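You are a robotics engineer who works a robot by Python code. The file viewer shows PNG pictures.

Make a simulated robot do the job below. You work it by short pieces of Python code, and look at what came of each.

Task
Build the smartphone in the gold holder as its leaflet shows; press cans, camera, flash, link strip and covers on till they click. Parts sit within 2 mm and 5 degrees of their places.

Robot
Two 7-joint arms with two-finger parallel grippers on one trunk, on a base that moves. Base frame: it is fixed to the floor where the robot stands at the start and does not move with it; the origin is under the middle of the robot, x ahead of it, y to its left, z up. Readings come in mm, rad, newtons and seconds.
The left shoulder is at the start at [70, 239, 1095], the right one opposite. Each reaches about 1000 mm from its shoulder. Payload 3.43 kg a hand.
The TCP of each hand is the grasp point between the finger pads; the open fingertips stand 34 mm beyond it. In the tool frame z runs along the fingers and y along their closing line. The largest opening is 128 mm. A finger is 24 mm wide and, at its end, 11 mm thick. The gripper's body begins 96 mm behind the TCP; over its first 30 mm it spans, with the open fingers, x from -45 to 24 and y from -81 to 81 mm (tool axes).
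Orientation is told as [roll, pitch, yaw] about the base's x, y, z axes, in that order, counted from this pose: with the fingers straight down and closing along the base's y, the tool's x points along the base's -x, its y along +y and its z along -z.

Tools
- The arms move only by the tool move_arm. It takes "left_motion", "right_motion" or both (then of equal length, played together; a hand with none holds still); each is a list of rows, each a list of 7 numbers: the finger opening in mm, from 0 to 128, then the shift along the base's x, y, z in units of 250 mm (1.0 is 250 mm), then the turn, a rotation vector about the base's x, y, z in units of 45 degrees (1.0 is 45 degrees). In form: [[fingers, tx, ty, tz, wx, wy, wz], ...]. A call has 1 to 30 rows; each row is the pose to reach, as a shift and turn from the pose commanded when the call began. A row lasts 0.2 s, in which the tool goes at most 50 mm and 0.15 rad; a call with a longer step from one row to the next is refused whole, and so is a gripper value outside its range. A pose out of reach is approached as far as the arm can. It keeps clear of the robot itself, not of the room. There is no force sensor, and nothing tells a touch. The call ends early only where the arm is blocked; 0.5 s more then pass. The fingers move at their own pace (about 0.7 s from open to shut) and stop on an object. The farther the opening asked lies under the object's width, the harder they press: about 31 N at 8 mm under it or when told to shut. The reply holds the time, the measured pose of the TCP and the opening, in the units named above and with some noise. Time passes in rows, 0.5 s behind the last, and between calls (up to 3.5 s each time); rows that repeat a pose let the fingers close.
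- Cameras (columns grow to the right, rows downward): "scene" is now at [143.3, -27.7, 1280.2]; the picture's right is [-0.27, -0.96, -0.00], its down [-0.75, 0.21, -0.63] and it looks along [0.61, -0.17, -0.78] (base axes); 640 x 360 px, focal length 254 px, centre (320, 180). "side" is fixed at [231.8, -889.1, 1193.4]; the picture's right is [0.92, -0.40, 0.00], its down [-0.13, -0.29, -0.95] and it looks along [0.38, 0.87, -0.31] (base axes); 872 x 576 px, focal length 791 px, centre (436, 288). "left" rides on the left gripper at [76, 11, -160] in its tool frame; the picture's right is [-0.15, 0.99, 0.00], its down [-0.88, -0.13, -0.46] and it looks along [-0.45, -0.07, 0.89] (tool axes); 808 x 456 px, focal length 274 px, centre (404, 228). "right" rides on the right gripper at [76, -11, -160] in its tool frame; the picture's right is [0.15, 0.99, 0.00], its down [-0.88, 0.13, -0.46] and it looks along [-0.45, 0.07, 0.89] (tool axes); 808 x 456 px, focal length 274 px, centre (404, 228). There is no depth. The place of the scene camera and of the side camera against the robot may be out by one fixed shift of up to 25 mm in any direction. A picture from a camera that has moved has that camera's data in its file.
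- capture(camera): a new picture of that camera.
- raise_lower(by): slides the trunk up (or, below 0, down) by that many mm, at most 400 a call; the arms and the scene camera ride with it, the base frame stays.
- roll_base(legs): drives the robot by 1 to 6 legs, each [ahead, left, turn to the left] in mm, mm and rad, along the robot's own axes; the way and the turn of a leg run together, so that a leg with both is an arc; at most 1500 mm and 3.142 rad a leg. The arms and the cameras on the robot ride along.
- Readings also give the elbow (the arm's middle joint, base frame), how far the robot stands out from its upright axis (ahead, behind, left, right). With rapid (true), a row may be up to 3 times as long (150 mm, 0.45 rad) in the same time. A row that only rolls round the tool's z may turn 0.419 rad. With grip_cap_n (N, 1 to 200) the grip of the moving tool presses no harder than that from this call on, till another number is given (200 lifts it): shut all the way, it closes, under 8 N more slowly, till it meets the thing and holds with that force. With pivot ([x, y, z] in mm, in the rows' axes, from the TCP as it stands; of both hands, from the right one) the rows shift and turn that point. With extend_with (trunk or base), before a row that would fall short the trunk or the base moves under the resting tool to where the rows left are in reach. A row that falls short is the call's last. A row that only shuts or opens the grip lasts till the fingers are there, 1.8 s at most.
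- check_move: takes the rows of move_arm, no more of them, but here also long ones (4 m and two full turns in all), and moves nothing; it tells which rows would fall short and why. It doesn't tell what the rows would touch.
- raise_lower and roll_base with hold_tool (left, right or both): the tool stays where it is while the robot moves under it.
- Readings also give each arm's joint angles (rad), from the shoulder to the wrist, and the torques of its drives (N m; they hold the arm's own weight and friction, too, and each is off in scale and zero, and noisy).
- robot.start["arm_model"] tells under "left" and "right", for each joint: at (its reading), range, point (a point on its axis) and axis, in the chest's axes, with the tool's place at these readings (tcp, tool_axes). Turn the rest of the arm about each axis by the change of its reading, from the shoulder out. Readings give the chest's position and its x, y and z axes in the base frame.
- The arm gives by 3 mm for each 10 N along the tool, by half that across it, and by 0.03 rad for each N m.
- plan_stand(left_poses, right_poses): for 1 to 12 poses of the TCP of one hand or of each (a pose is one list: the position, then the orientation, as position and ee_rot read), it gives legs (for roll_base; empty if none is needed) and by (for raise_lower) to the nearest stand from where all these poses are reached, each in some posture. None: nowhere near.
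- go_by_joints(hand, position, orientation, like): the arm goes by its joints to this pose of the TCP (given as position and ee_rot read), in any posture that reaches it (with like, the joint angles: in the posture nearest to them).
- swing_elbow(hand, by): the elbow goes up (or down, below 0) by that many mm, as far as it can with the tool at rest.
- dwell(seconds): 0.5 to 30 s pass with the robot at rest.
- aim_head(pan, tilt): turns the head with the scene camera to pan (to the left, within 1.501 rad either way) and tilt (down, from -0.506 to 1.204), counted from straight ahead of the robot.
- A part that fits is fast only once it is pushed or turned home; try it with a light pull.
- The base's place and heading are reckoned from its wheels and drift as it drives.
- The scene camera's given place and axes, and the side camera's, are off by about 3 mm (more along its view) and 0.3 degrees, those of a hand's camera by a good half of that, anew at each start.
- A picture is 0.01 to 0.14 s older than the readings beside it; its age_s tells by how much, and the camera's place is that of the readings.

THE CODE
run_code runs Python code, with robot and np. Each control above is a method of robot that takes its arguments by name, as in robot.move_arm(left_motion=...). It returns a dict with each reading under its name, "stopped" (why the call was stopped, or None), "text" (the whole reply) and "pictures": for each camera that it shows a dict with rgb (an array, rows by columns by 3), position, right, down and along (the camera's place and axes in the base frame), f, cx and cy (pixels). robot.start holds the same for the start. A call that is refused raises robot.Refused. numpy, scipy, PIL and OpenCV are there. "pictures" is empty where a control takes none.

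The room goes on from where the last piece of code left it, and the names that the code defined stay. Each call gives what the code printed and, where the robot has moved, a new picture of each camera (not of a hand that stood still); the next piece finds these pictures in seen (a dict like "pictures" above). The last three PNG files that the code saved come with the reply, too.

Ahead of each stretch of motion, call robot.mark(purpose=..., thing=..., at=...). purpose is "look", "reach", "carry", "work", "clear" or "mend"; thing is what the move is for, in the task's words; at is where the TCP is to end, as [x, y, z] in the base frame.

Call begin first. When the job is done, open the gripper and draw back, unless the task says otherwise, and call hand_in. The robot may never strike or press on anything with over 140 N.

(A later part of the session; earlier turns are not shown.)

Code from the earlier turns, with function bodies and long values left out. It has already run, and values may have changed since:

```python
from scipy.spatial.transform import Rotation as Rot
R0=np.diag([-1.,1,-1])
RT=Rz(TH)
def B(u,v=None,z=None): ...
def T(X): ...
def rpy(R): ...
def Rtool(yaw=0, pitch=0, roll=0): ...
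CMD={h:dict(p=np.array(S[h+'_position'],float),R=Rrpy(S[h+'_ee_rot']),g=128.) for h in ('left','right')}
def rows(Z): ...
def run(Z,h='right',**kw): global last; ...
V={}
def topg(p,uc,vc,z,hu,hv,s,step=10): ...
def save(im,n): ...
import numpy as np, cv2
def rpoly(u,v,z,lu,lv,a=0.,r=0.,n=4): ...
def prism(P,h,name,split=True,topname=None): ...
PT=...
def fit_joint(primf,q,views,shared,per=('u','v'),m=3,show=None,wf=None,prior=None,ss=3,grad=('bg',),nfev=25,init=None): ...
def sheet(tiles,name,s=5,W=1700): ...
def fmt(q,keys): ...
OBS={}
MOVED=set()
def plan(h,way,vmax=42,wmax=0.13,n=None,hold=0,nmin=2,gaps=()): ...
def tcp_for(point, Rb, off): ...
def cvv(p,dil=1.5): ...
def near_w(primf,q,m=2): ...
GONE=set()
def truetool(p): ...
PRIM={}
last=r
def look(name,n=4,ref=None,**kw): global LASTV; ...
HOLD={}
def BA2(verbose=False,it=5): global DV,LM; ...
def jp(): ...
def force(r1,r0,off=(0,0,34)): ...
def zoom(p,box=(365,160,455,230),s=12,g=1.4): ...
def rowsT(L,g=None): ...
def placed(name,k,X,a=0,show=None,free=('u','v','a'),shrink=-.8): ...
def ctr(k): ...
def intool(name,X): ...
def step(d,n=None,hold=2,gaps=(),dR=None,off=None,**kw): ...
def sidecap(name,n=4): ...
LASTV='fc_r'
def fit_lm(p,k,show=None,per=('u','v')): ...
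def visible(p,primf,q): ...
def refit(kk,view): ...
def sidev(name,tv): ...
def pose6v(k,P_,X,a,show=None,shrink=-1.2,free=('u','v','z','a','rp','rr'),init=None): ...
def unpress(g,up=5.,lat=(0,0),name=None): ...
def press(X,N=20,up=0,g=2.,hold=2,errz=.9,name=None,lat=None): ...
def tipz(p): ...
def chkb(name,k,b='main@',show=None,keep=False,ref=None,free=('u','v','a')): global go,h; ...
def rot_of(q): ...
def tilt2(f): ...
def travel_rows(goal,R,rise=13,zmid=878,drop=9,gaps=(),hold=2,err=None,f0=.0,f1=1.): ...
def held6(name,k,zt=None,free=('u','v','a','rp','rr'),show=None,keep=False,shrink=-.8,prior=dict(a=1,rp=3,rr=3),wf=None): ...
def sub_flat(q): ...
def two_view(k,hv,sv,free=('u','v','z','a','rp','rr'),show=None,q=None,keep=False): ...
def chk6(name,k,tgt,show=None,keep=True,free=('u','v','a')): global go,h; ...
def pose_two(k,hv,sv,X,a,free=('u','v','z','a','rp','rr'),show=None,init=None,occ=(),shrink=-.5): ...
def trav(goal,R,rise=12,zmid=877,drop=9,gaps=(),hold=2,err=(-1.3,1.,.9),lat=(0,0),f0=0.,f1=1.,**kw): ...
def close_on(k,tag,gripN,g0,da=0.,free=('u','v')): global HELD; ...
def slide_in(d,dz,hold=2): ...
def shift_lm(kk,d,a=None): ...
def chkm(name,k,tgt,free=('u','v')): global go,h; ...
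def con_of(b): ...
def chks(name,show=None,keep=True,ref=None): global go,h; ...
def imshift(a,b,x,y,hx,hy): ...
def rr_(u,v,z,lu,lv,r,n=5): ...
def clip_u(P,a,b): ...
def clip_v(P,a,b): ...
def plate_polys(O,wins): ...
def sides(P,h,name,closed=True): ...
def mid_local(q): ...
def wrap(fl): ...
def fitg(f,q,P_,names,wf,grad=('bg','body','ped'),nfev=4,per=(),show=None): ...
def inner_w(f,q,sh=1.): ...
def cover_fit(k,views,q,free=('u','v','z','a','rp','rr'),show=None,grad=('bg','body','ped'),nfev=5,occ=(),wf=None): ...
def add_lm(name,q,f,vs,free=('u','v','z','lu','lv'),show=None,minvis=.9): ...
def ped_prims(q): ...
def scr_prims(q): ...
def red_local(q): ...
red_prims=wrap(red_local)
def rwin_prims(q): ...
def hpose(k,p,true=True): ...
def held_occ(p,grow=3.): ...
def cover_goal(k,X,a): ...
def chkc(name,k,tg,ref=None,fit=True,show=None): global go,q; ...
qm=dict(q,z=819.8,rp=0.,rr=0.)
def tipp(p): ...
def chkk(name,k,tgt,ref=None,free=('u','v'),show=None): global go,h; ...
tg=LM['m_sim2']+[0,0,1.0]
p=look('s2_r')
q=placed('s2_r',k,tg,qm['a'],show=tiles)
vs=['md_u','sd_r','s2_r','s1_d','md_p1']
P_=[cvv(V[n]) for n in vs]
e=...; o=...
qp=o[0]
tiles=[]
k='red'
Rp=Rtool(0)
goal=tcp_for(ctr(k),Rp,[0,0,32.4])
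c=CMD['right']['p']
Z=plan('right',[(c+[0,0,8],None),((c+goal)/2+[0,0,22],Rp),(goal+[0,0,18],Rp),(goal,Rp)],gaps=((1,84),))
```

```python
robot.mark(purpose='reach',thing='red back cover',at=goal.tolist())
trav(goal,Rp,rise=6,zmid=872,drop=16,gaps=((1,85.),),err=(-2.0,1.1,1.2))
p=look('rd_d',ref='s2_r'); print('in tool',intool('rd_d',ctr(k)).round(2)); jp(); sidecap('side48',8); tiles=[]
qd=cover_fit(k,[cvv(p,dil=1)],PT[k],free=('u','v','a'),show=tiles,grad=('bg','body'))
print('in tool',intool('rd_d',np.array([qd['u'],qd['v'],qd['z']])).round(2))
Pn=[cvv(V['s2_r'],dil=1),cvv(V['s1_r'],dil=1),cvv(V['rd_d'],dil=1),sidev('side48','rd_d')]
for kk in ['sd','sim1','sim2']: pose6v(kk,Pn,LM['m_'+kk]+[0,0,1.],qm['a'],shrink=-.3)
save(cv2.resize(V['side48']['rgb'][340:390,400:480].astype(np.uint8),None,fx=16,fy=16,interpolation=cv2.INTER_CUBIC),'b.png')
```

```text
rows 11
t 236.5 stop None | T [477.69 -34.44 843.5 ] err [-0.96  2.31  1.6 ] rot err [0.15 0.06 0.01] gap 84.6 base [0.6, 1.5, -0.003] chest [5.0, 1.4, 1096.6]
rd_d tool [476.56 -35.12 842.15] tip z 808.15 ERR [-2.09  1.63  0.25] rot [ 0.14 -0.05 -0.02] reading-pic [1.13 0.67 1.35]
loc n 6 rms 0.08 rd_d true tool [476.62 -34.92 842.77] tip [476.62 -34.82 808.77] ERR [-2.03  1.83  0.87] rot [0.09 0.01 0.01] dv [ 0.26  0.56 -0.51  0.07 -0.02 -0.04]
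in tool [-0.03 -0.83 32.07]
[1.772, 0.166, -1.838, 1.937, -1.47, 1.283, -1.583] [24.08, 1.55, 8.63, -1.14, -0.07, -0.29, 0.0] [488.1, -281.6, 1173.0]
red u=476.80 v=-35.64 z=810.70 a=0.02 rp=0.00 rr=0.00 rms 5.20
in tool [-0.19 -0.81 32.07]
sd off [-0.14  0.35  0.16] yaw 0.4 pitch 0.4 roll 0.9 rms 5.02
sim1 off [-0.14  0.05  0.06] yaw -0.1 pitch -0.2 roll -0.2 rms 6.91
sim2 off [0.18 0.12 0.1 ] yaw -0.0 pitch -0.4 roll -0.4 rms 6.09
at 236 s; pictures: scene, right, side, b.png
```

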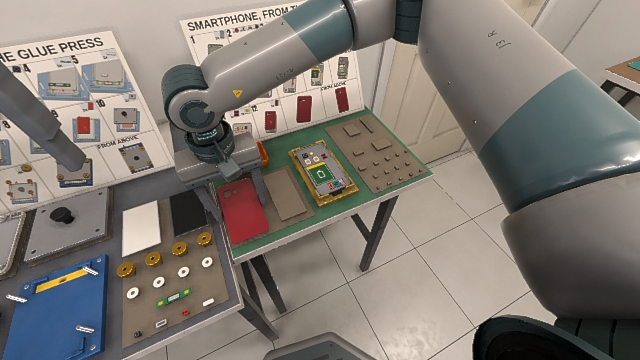

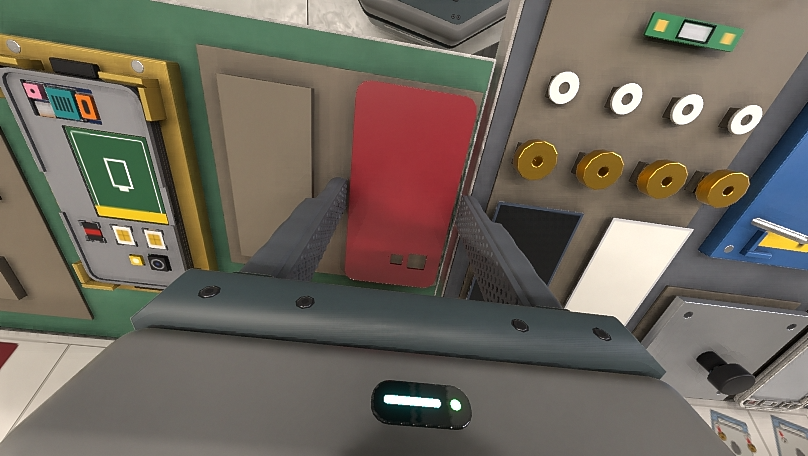

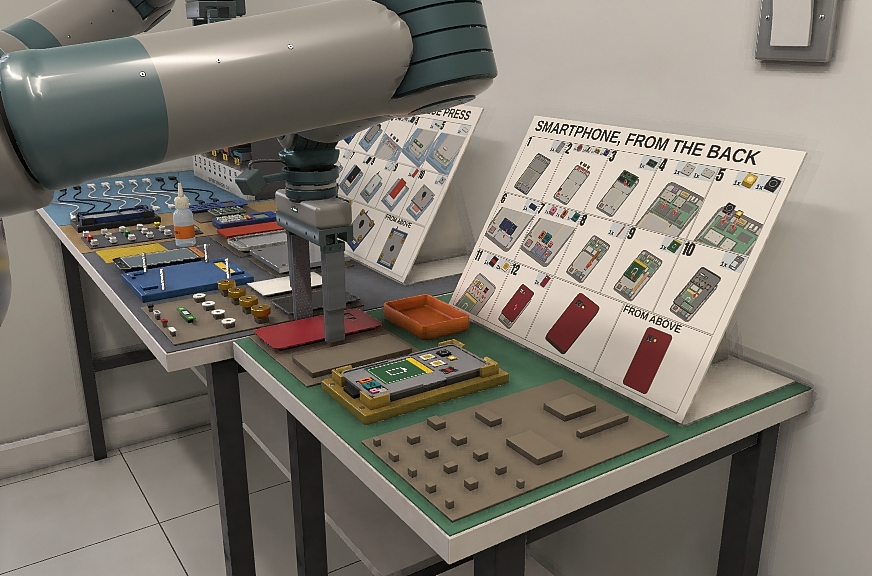

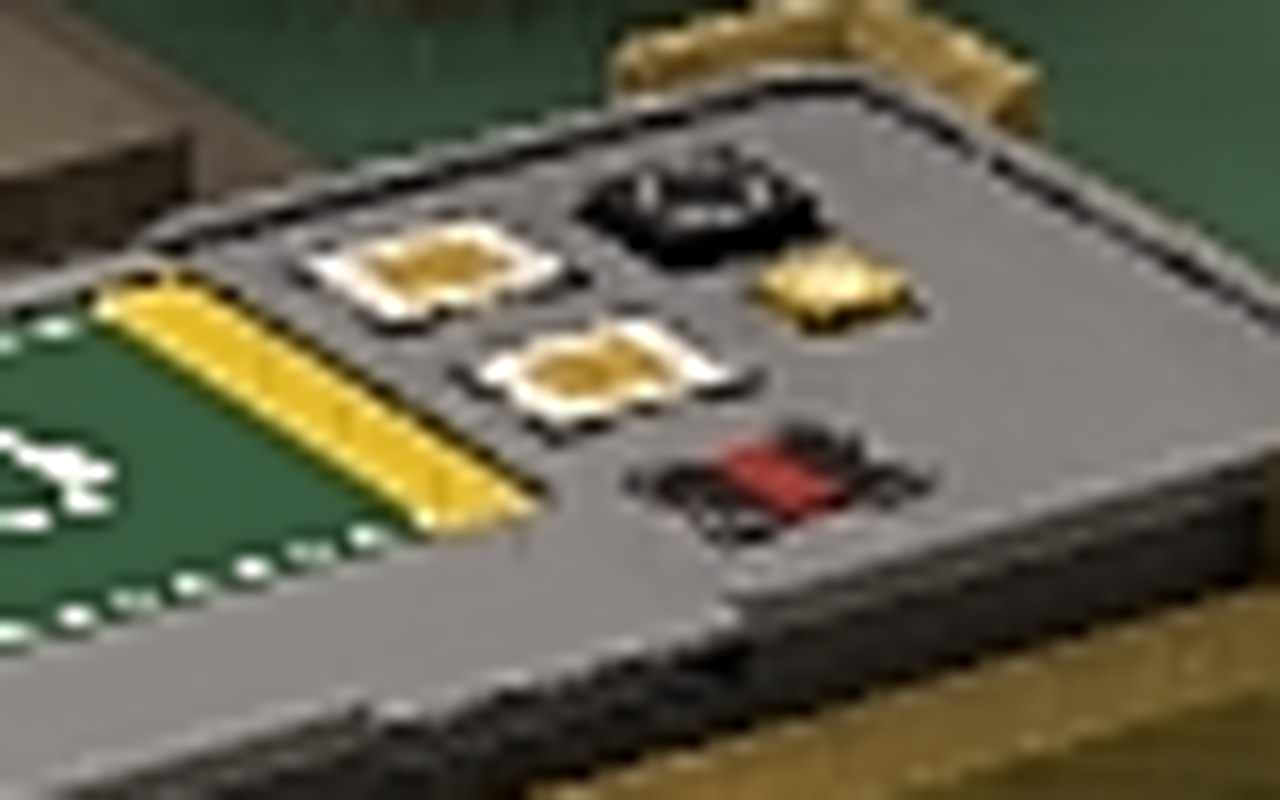

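```python
k='red'; tiles=[]
Z=rowsT([[.1,-.65,.3]]*3); Z[2,0]=0; run(Z,grip_cap_n=8)
MOVED.update(['k_rwin','red'])
p=look('rd_g'); print('in tool',intool('rd_g',ctr(k)).round(2))
qg=cover_fit(k,[cvv(p,dil=1)],qd,show=tiles,grad=('bg','body'))
qg2=cover_fit(k,[cvv(p,dil=1)],qd,free=('u','v','a'),grad=('bg','body'))
sheet([np.hstack([t[:len(t)//2],t[len(t)//2:]]) for t in tiles],'a5.png',s=4,W=1700)
```

```text
t 237.9 stop None | T [477.62 -35.44 842.5 ] err [-1.13  1.96  0.3 ] rot err [-0.08  0.23  0.01] gap 77.9 base [0.6, 1.5, -0.003] chest [5.0, 1.4, 1096.6]
rd_g tool [477.87 -36.32 844.56] tip z 810.56 ERR [-0.88  1.08  2.36] rot [-0.1   0.21  0.01] reading-pic [-0.25  0.88 -2.06]
loc n 5 rms 0.09 rd_g true tool [477.39 -36.12 842.9 ] tip [477.25 -36.08 808.9 ] ERR [-1.36  1.28  0.7 ] rot [-0.01  0.24 -0.03] dv [ 0.05 -1.08  1.28  0.02  0.07  0.08]
in tool [ 0.61  0.43 32.2 ]
red u=477.41 v=-35.77 z=810.10 a=-0.08 rp=-0.30 rr=-0.40 rms 5.14
red u=477.32 v=-35.86 z=810.70 a=-0.01 rp=0.00 rr=0.00 rms 5.20
at 238 s; pictures: scene, right, side, a5.png
```

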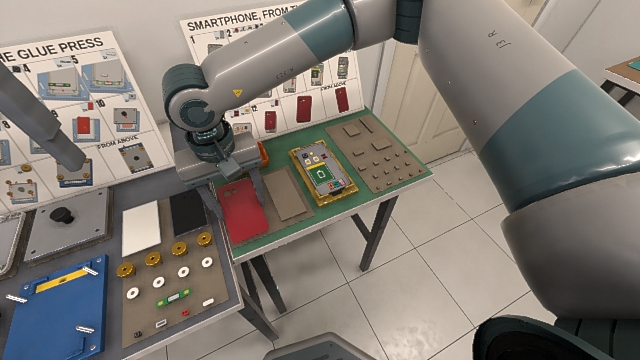

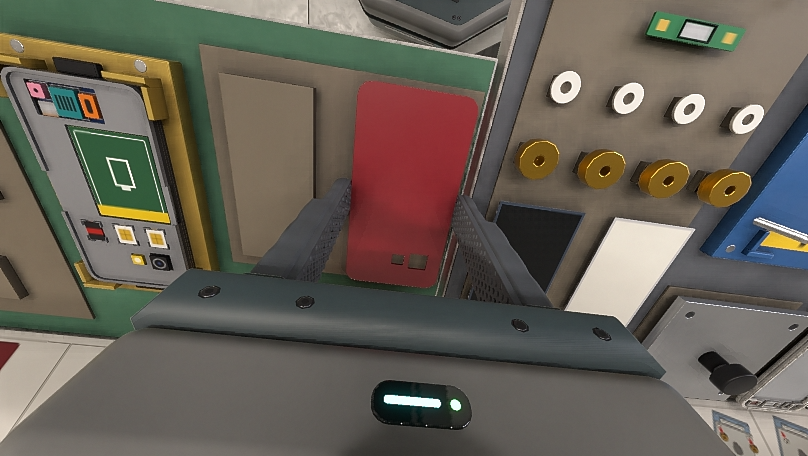

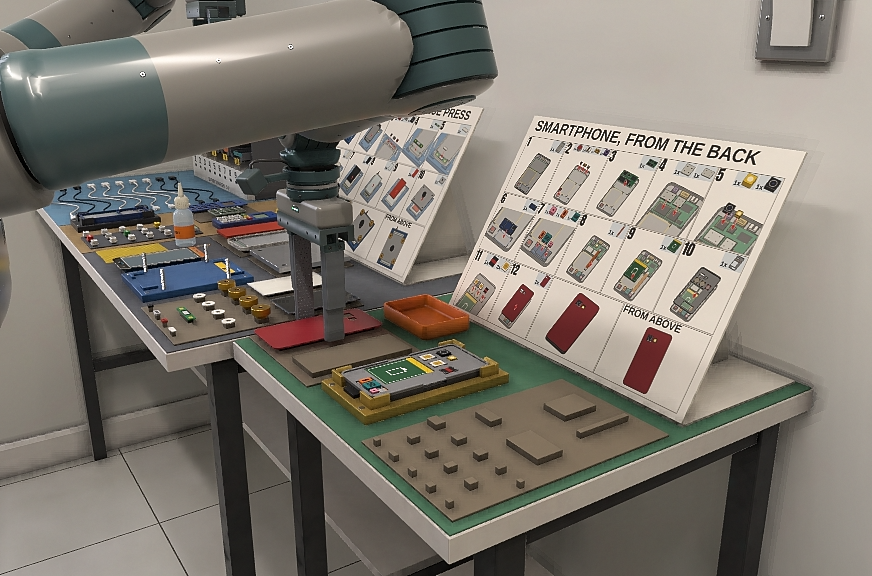

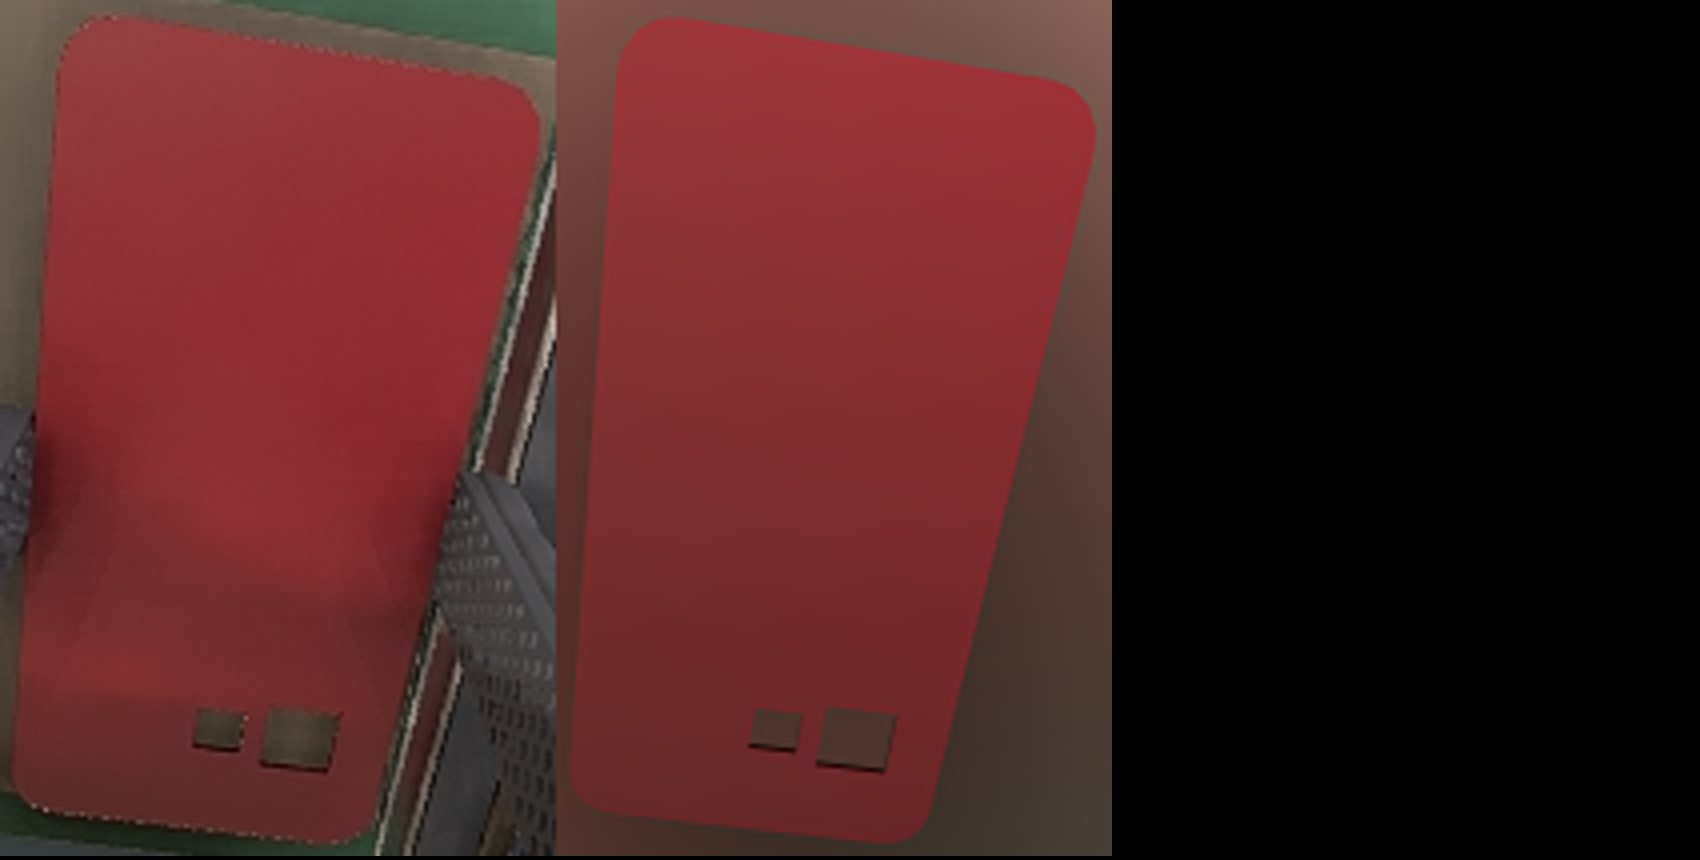

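```python
pos,R=truetool(V['rd_g']); off=(B(np.array([qg2['u'],qg2['v'],qg2['z']]))-pos)@R; Rr=R.T@RT@rot_of(qg2)
cam_=(np.asarray(cvv(V['rd_g'])['position'])-pos)@R; off=cam_+(off-cam_)*(32.4-cam_[2])/(off[2]-cam_[2])
HOLD['red']=dict(off=off,Rr=R0@Rot.from_rotvec(Rot.from_matrix(R0.T@Rr).as_rotvec()*[.5,.5,1]).as_matrix(),da=0.); HELD='red'; print(off.round(2),np.degrees(Rot.from_matrix(R0.T@Rr).as_rotvec()).round(2))
GONE.update(['bat@','usb@','spk@','mic@','flash@','cam@'])
tg=np.array([qm['u'],qm['v'],823.0]); goal,Rq=cover_goal(k,tg+[0,0,4.6],qm['a']); print(tg.round(2),T(goal).round(2),np.degrees(rpy(RT.T@Rq)).round(2))
robot.mark(purpose='carry',thing='red back cover',at=cover_goal(k,tg+[0,0,1.2],qm['a'])[0].tolist())
Rq=Rot.from_rotvec([0,0,np.radians(-.12)]).as_matrix()@Rq
trav(goal,Rq,rise=20,zmid=876,drop=8,err=(-1.35,.6,.8)); REF=last
tiles=[]; p=chkc('rd_p1',k,tg,ref='md_u',show=tiles); sidecap('side49')
save(np.vstack([cv2.resize(V['side49']['rgb'][330:425,320:520].astype(np.uint8),None,fx=8,fy=8,interpolation=cv2.INTER_CUBIC)]),'b.png')
save(topg(cvv(p),500,-239,q['z'],92,55,8,10).astype(np.uint8),'a.png')
```

```text
[-0.15  0.24 32.4 ] [-0.07 -0.24  0.02]
[ 500.34 -238.86  823.  ] [ 500.26 -239.11  860.  ] [ 0.04  0.12 -0.07]
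rows 12
t 240.3 stop None | T [ 499.75 -237.86  859.3 ] err [-1.87  1.85  0.1 ] rot err [-0.12  0.11  0.2 ] gap 77.9 base [0.6, 1.5, -0.003] chest [4.5, 0.3, 1094.8]
rd_p1 tool [ 500.1  -237.93  859.58] tip z 825.58 ERR [-1.52  1.78  0.38] rot [-0.04  0.16  0.19] reading-pic [-0.35  0.07 -0.28]
loc n 7 rms 0.03 rd_p1 true tool [ 499.78 -238.01  859.97] tip [ 499.62 -237.96  825.97] ERR [-1.83  1.71  0.77] rot [-0.03  0.15  0.18] dv [-0.06 -0.15 -0.49 -0.01  0.01  0.01]
expected u=499.77 v=-237.72 z=827.57 a=0.01 rp=0.15 rr=0.05
red u=499.55 v=-237.81 z=827.41 a=-0.09 rp=-0.45 rr=-0.05 rms 5.98
go [ 0.79 -1.05 -4.41] tip 12.51 F [0. 0. 0.]
at 240 s; pictures: scene, right, side, b.png, a.png
```

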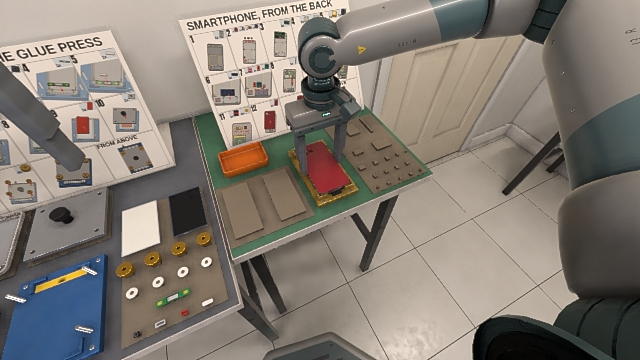

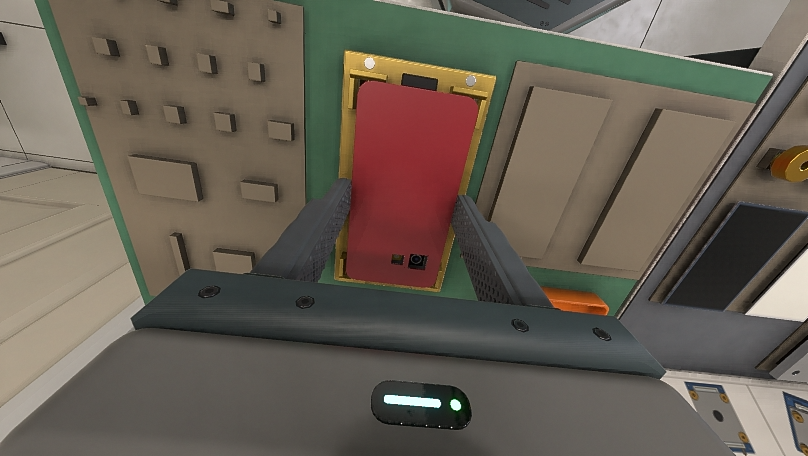

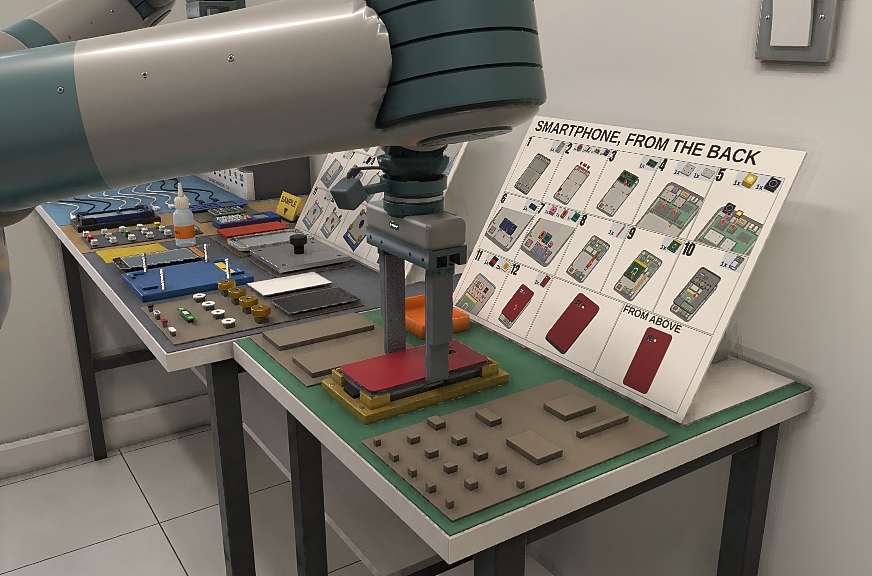

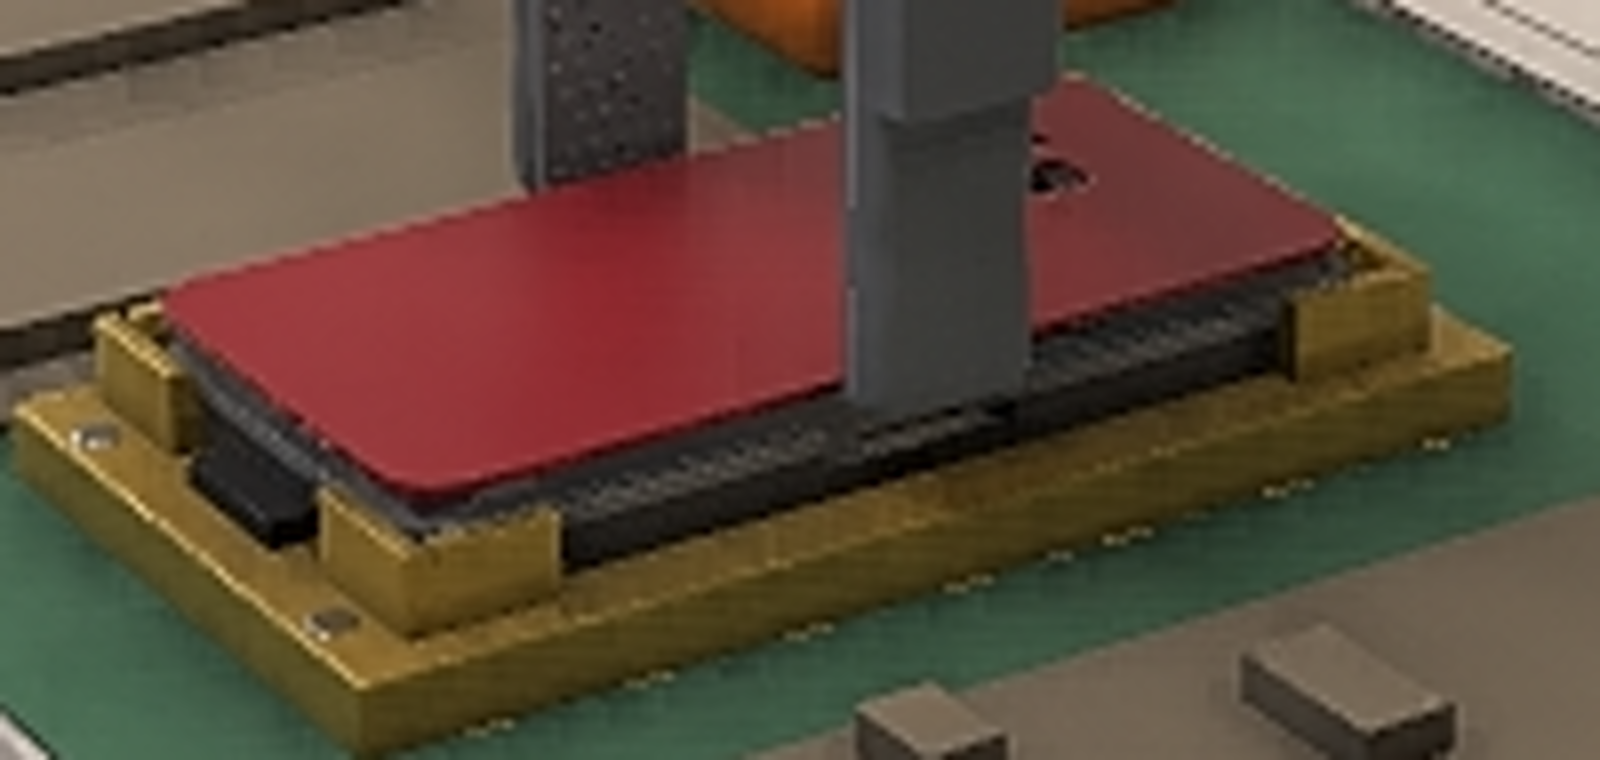

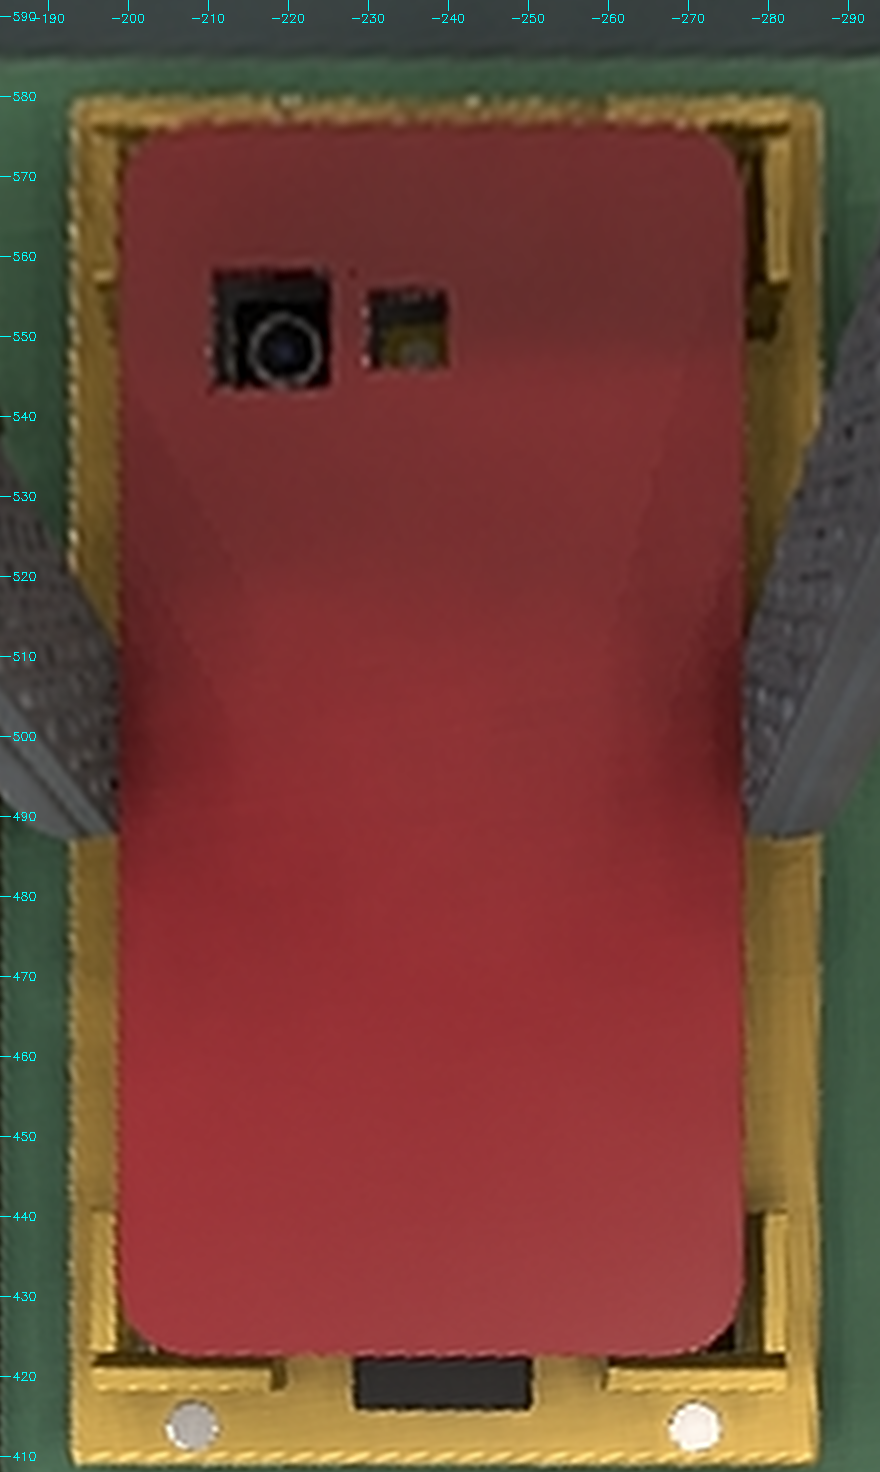

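```python
q0=hpose(k,p); Pv=[cvv(p,dil=1),sidev('side49','rd_p1')]
q=cover_fit(k,Pv,q0,wf=inner_w(red_prims,q0),grad=('bg','body'),nfev=6)
q_=cover_fit(k,Pv,q0,free=('u','v','z','a'),wf=inner_w(red_prims,q0),grad=('bg','body'),nfev=6)
d=tg-[(q['u']+q_['u']+q0['u'])/3,(q['v']+q_['v']+q0['v'])/3,(q['z']+q_['z'])/2]; print(d.round(2))
```

```text
red u=499.57 v=-237.76 z=827.78 a=-0.12 rp=0.04 rr=-0.46 rms 5.82
red u=499.56 v=-237.79 z=827.91 a=-0.10 rp=0.15 rr=0.05 rms 5.87
[ 0.71 -1.1  -4.84]
at 240 s; pictures: none, as the robot has not moved
```

```python
pos,R=truetool(p); HOLD[k]['off']=(B(np.array([499.6,-237.78,827.82]))-pos)@R; HOLD[k]['Rr']=R.T@RT@rot_of(dict(a=-.1,rp=.1,rr=0.)); print(HOLD[k]['off'].round(2))
step([.7,-.85,-2.9],n=2)
p=chkc('rd_p2',k,tg,fit=False); sidecap('side50')
q0=hpose(k,p); q=cover_fit(k,[cvv(p,dil=1),sidev('side50','rd_p2')],q0,wf=inner_w(red_prims,q0),grad=('bg','body'),nfev=5)
save(np.vstack([cv2.resize(V['side50']['rgb'][330:425,320:520].astype(np.uint8),None,fx=8,fy=8,interpolation=cv2.INTER_CUBIC)]),'b.png')
save(topg(cvv(p),500,-239,q['z'],92,55,8,10).astype(np.uint8),'a.png')
```

```text
[ 0.03  0.18 32.15]
step [ 0.7  -0.85 -2.9 ]
t 241.2 stop None | T [ 500.62 -239.23  857.7 ] err [-1.69  1.33  1.4 ] rot err [-0.12  0.11  0.2 ] gap 77.9 base [0.6, 1.5, -0.003] chest [4.5, 0.3, 1094.8]
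rd_p2 tool [ 500.29 -238.42  858.27] tip z 824.27 ERR [-2.02  2.15  1.97] rot [0.05 0.11 0.25] reading-pic [ 0.33 -0.82 -0.57]
loc n 7 rms 0.02 rd_p2 true tool [ 500.97 -239.26  857.46] tip [ 500.86 -239.19  823.46] ERR [-1.35  1.3   1.16] rot [0.01 0.06 0.18] dv [-0.71  0.01  0.97 -0.03 -0.07  0.05]
expected u=500.83 v=-239.01 z=825.31 a=-0.11 rp=0.02 rr=0.04
go [-0.49  0.16 -2.31] tip 10.00 F [ 0.1 -0.4 -1.4]
red u=500.68 v=-239.05 z=825.49 a=-0.07 rp=0.03 rr=0.13 rms 6.17
at 241 s; pictures: scene, side, b.png, a.png
```

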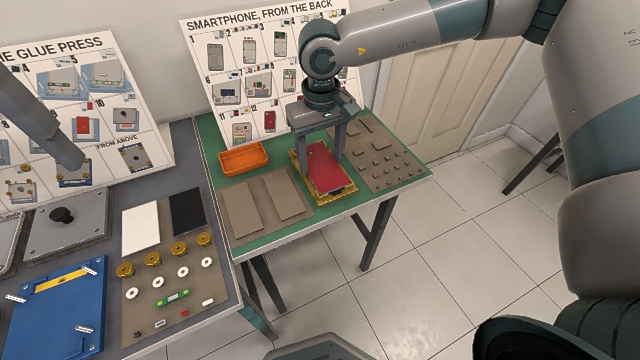

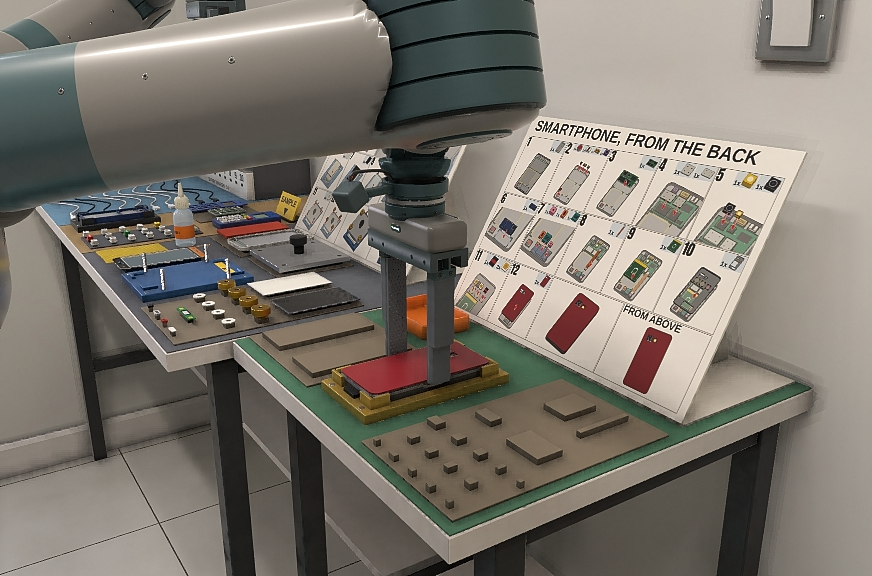

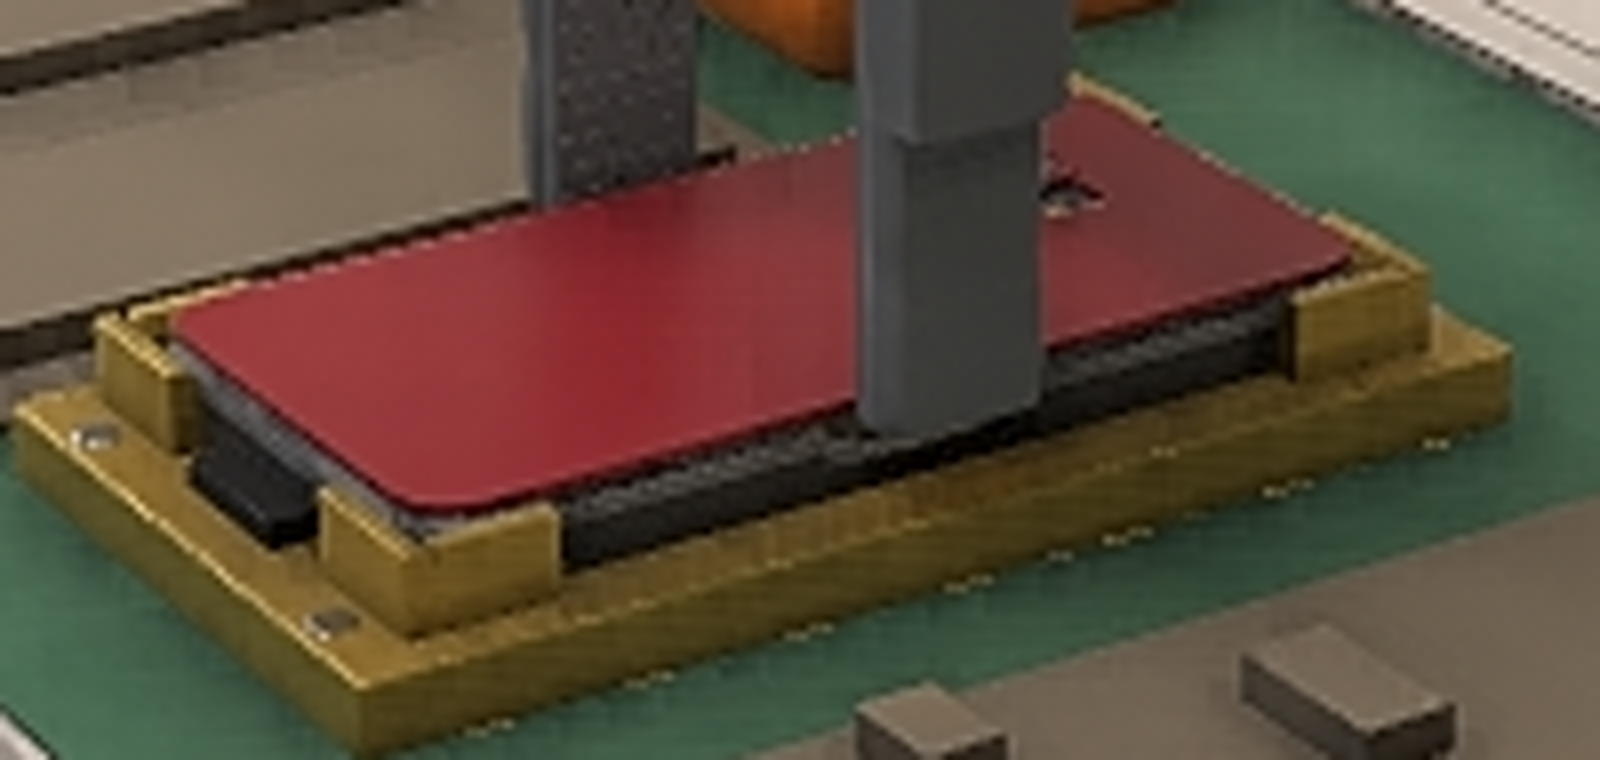

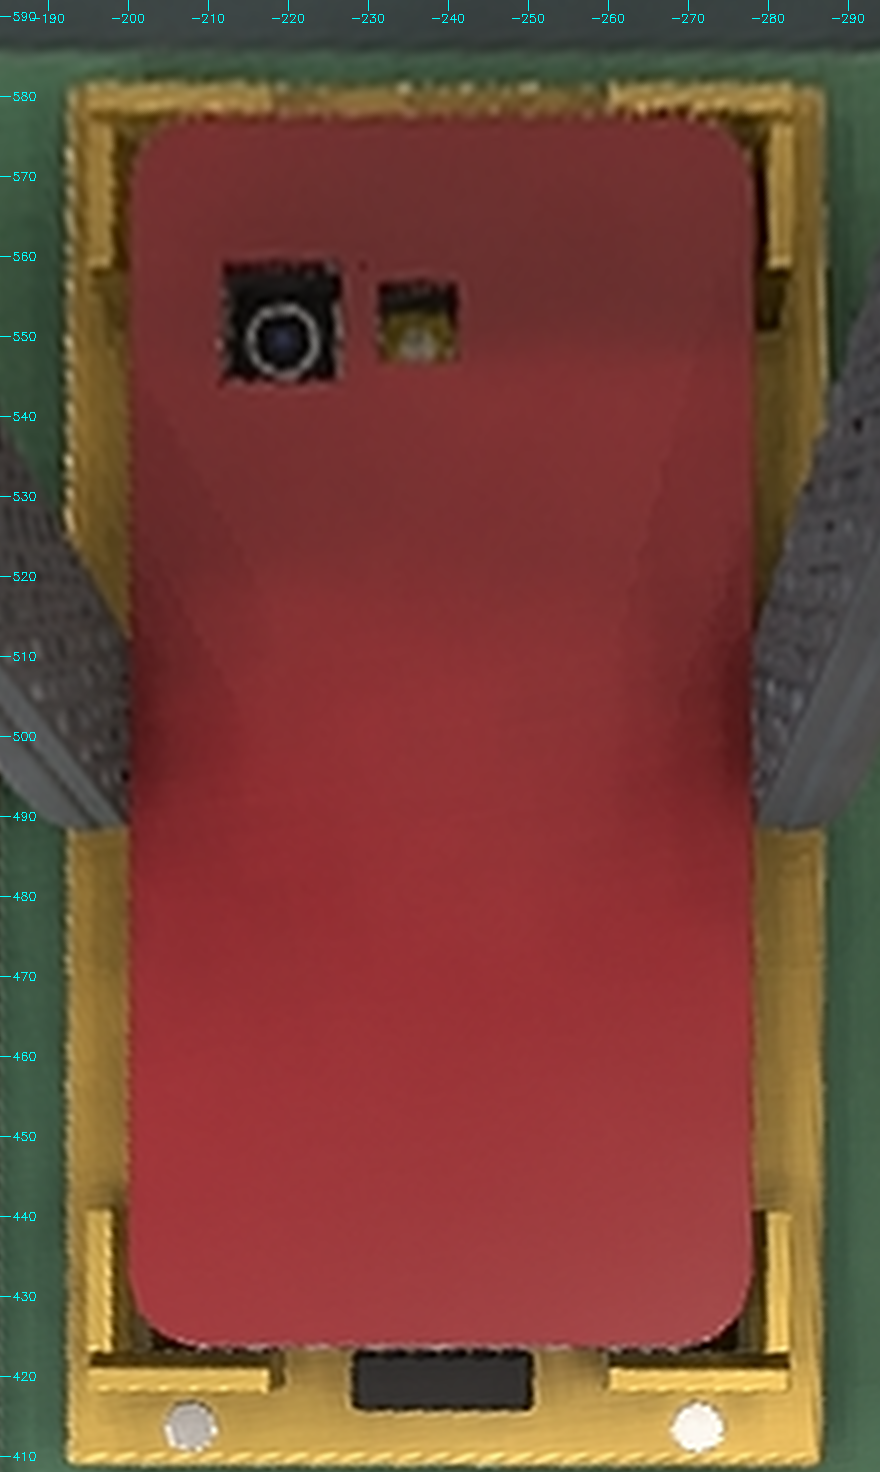

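```python
step([-.3,.15,-1.3],n=1)
p=chkc('rd_p3',k,tg,fit=False); sidecap('side51')
q0=hpose(k,p); q=cover_fit(k,[cvv(p,dil=1),sidev('side51','rd_p3')],q0,wf=inner_w(red_prims,q0),grad=('bg','body'),nfev=5)
```

```text
step [-0.3   0.15 -1.3 ]
t 242.1 stop None | T [ 501.06 -239.62  856.  ] err [-0.95  0.8   1.  ] rot err [-0.12 -0.01  0.2 ] gap 77.9 base [0.6, 1.5, -0.003] chest [4.4, 0.4, 1094.8]
rd_p3 tool [ 500.62 -238.33  855.89] tip z 821.89 ERR [-1.39  2.08  0.89] rot [0.13 0.03 0.15] reading-pic [ 0.44 -1.29  0.11]
loc n 7 rms 0.02 rd_p3 true tool [ 500.72 -239.16  856.36] tip [ 500.63 -239.08  822.36] ERR [-1.3   1.25  1.36] rot [0.02 0.03 0.18] dv [-0.57  0.25 -0.44  0.02 -0.08 -0.08]
expected u=500.60 v=-238.90 z=824.22 a=-0.10 rp=-0.02 rr=0.05
go [-0.26  0.05 -1.22] tip 8.91 F [-0.9 -0.3 -1.3]
red u=500.49 v=-238.91 z=824.41 a=-0.05 rp=-0.01 rr=-0.03 rms 5.99
at 242 s; pictures: scene, side
```

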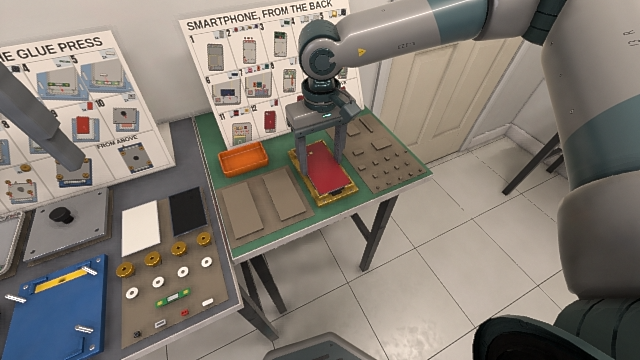

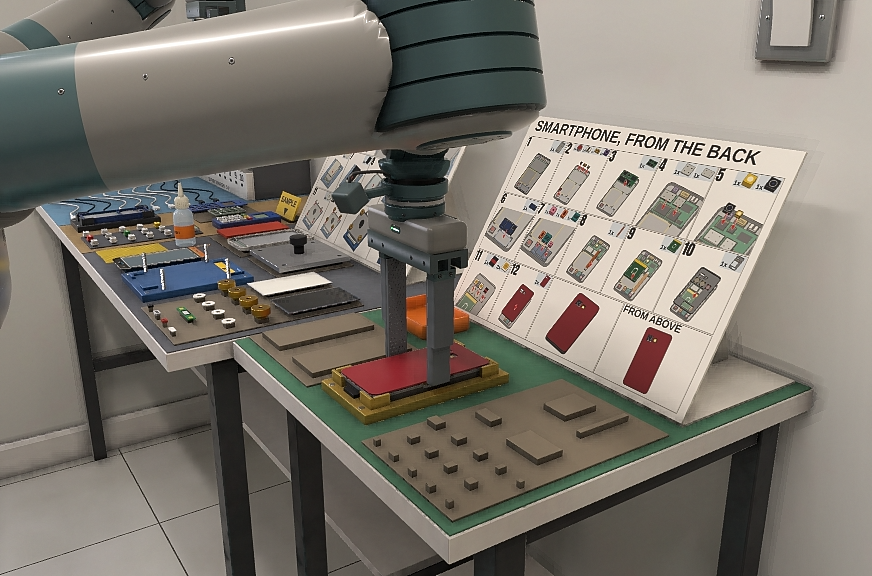

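```python
robot.mark(purpose='clear',thing='red back cover',at=(truetool(V[LASTV])[0]+[0,0,6.5]).tolist())
run(rowsT([[0,0,0],[0,0,2],[0,0,7]],g=82.5)); HELD=None; qr=dict(q)
p=look('rd_r'); sidecap('side52',6); print('tip %.2f'%tipz(p))
q=cover_fit(k,[cvv(p,dil=1),sidev('side52','rd_r')],qr,wf=inner_w(red_prims,qr),grad=('bg','body'),nfev=5); print('off',(np.array([q['u'],q['v'],q['z']])-tg).round(2)); qr=q
save(np.vstack([cv2.resize(V['side52']['rgb'][330:425,320:520].astype(np.uint8),None,fx=8,fy=8,interpolation=cv2.INTER_CUBIC)]),'b.png')
```

```text
t 243.5 stop None | T [ 500.83 -239.78  862.3 ] err [-1.18  0.63  0.3 ] rot err [-0.    0.11  0.2 ] gap 82.6 base [0.6, 1.5, -0.003] chest [4.5, 0.3, 1094.8]
rd_r tool [ 500.14 -239.63  862.72] tip z 828.72 ERR [-1.87  0.78  0.72] rot [0.17 0.16 0.08] reading-pic [ 0.69 -0.15 -0.42]
loc n 7 rms 0.02 rd_r true tool [ 501.22 -239.85  862.72] tip [ 501.1  -239.75  828.72] ERR [-0.79  0.56  0.72] rot [0.07 0.09 0.16] dv [-0.19  0.76  0.46 -0.05 -0.06 -0.12]
tip 15.27
red u=500.44 v=-238.93 z=824.70 a=-0.12 rp=-0.10 rr=0.05 rms 6.02
off [ 0.1  -0.07  1.7 ]
at 244 s; pictures: scene, right, side, b.png
```

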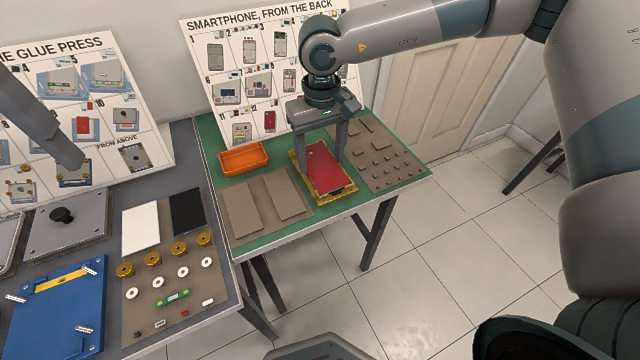

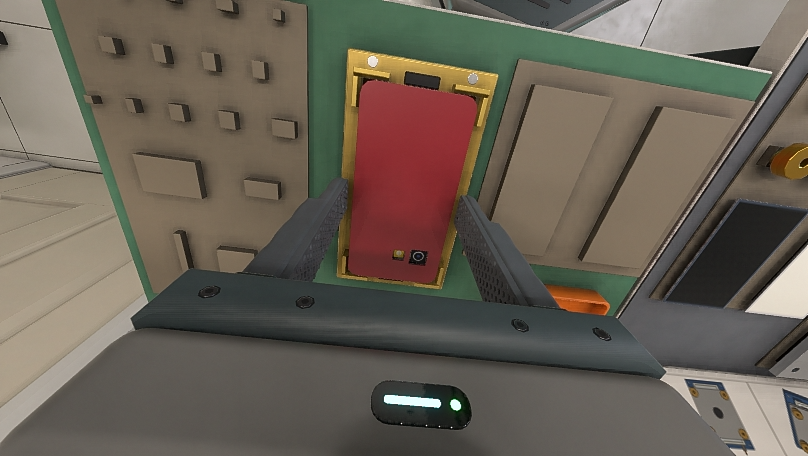

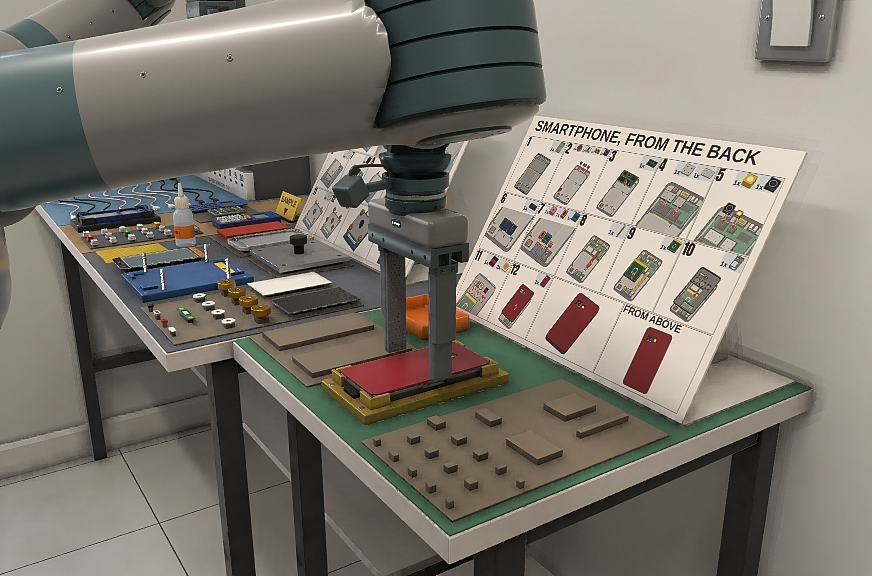

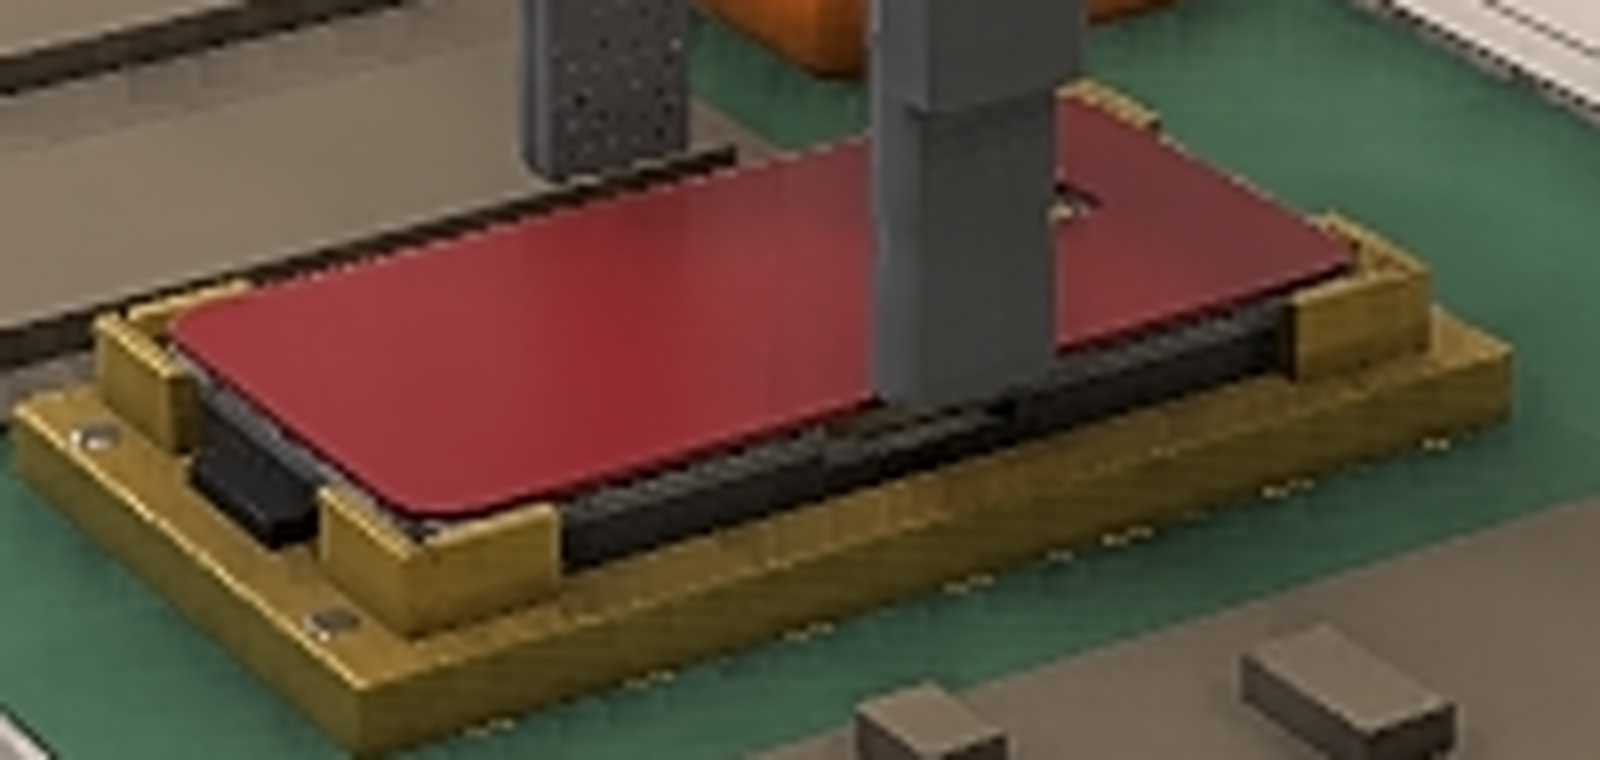

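```python
REF=last
robot.mark(purpose='work',thing='red back cover',at=B(np.array([500.4,-238.9,858.1])).tolist())
zs=[0,-.6,-3,-5.5,-8,-10.5,-13,-15.5,-18.3,-18.3,-18.3]
run(rowsT([[-.5,.6,z] for z in zs],g=62.),grip_cap_n=200)
p=look('rd_pr'); sidecap('side53',6); print('tip %.2f'%tipz(p),'F',force(last,REF)[0].round(1))
qq=dict(qr,z=qr['z']-1); q=cover_fit(k,[cvv(p,dil=1),sidev('side53','rd_pr')],qq,wf=inner_w(red_prims,qq),grad=('bg','body'),nfev=5); print('off',(np.array([q['u'],q['v'],q['z']])-tg).round(2))
save(np.vstack([cv2.resize(V['side53']['rgb'][330:425,320:520].astype(np.uint8),None,fx=8,fy=8,interpolation=cv2.INTER_CUBIC)]),'b.png')
```

```text
t 246.1 stop None | T [ 499.76 -238.37  858.3 ] err [-1.76  1.44 14.6 ] rot err [-0.06 -0.18  0.2 ] gap 61.7 base [0.6, 1.5, -0.003] chest [1.1, 2.1, 1093.9]
rd_pr tool [ 501.44 -239.09  857.97] tip z 823.97 ERR [-0.08  0.72 14.27] rot [-0.07 -0.14  0.2 ] reading-pic [-1.68  0.72  0.33]
loc n 7 rms 0.02 rd_pr true tool [ 500.41 -239.03  857.95] tip [ 500.42 -239.    823.95] ERR [-1.11  0.79 14.25] rot [-0.08 -0.14  0.19] dv [ 0.26 -0.9  -0.44  0.   -0.01  0.01]
tip 10.49 F [  3.4   2.8 -30.7]
red u=500.36 v=-238.78 z=823.30 a=-0.06 rp=0.04 rr=-0.11 rms 6.52
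off [0.02 0.08 0.3 ]
at 246 s; pictures: scene, right, side, b.png
```

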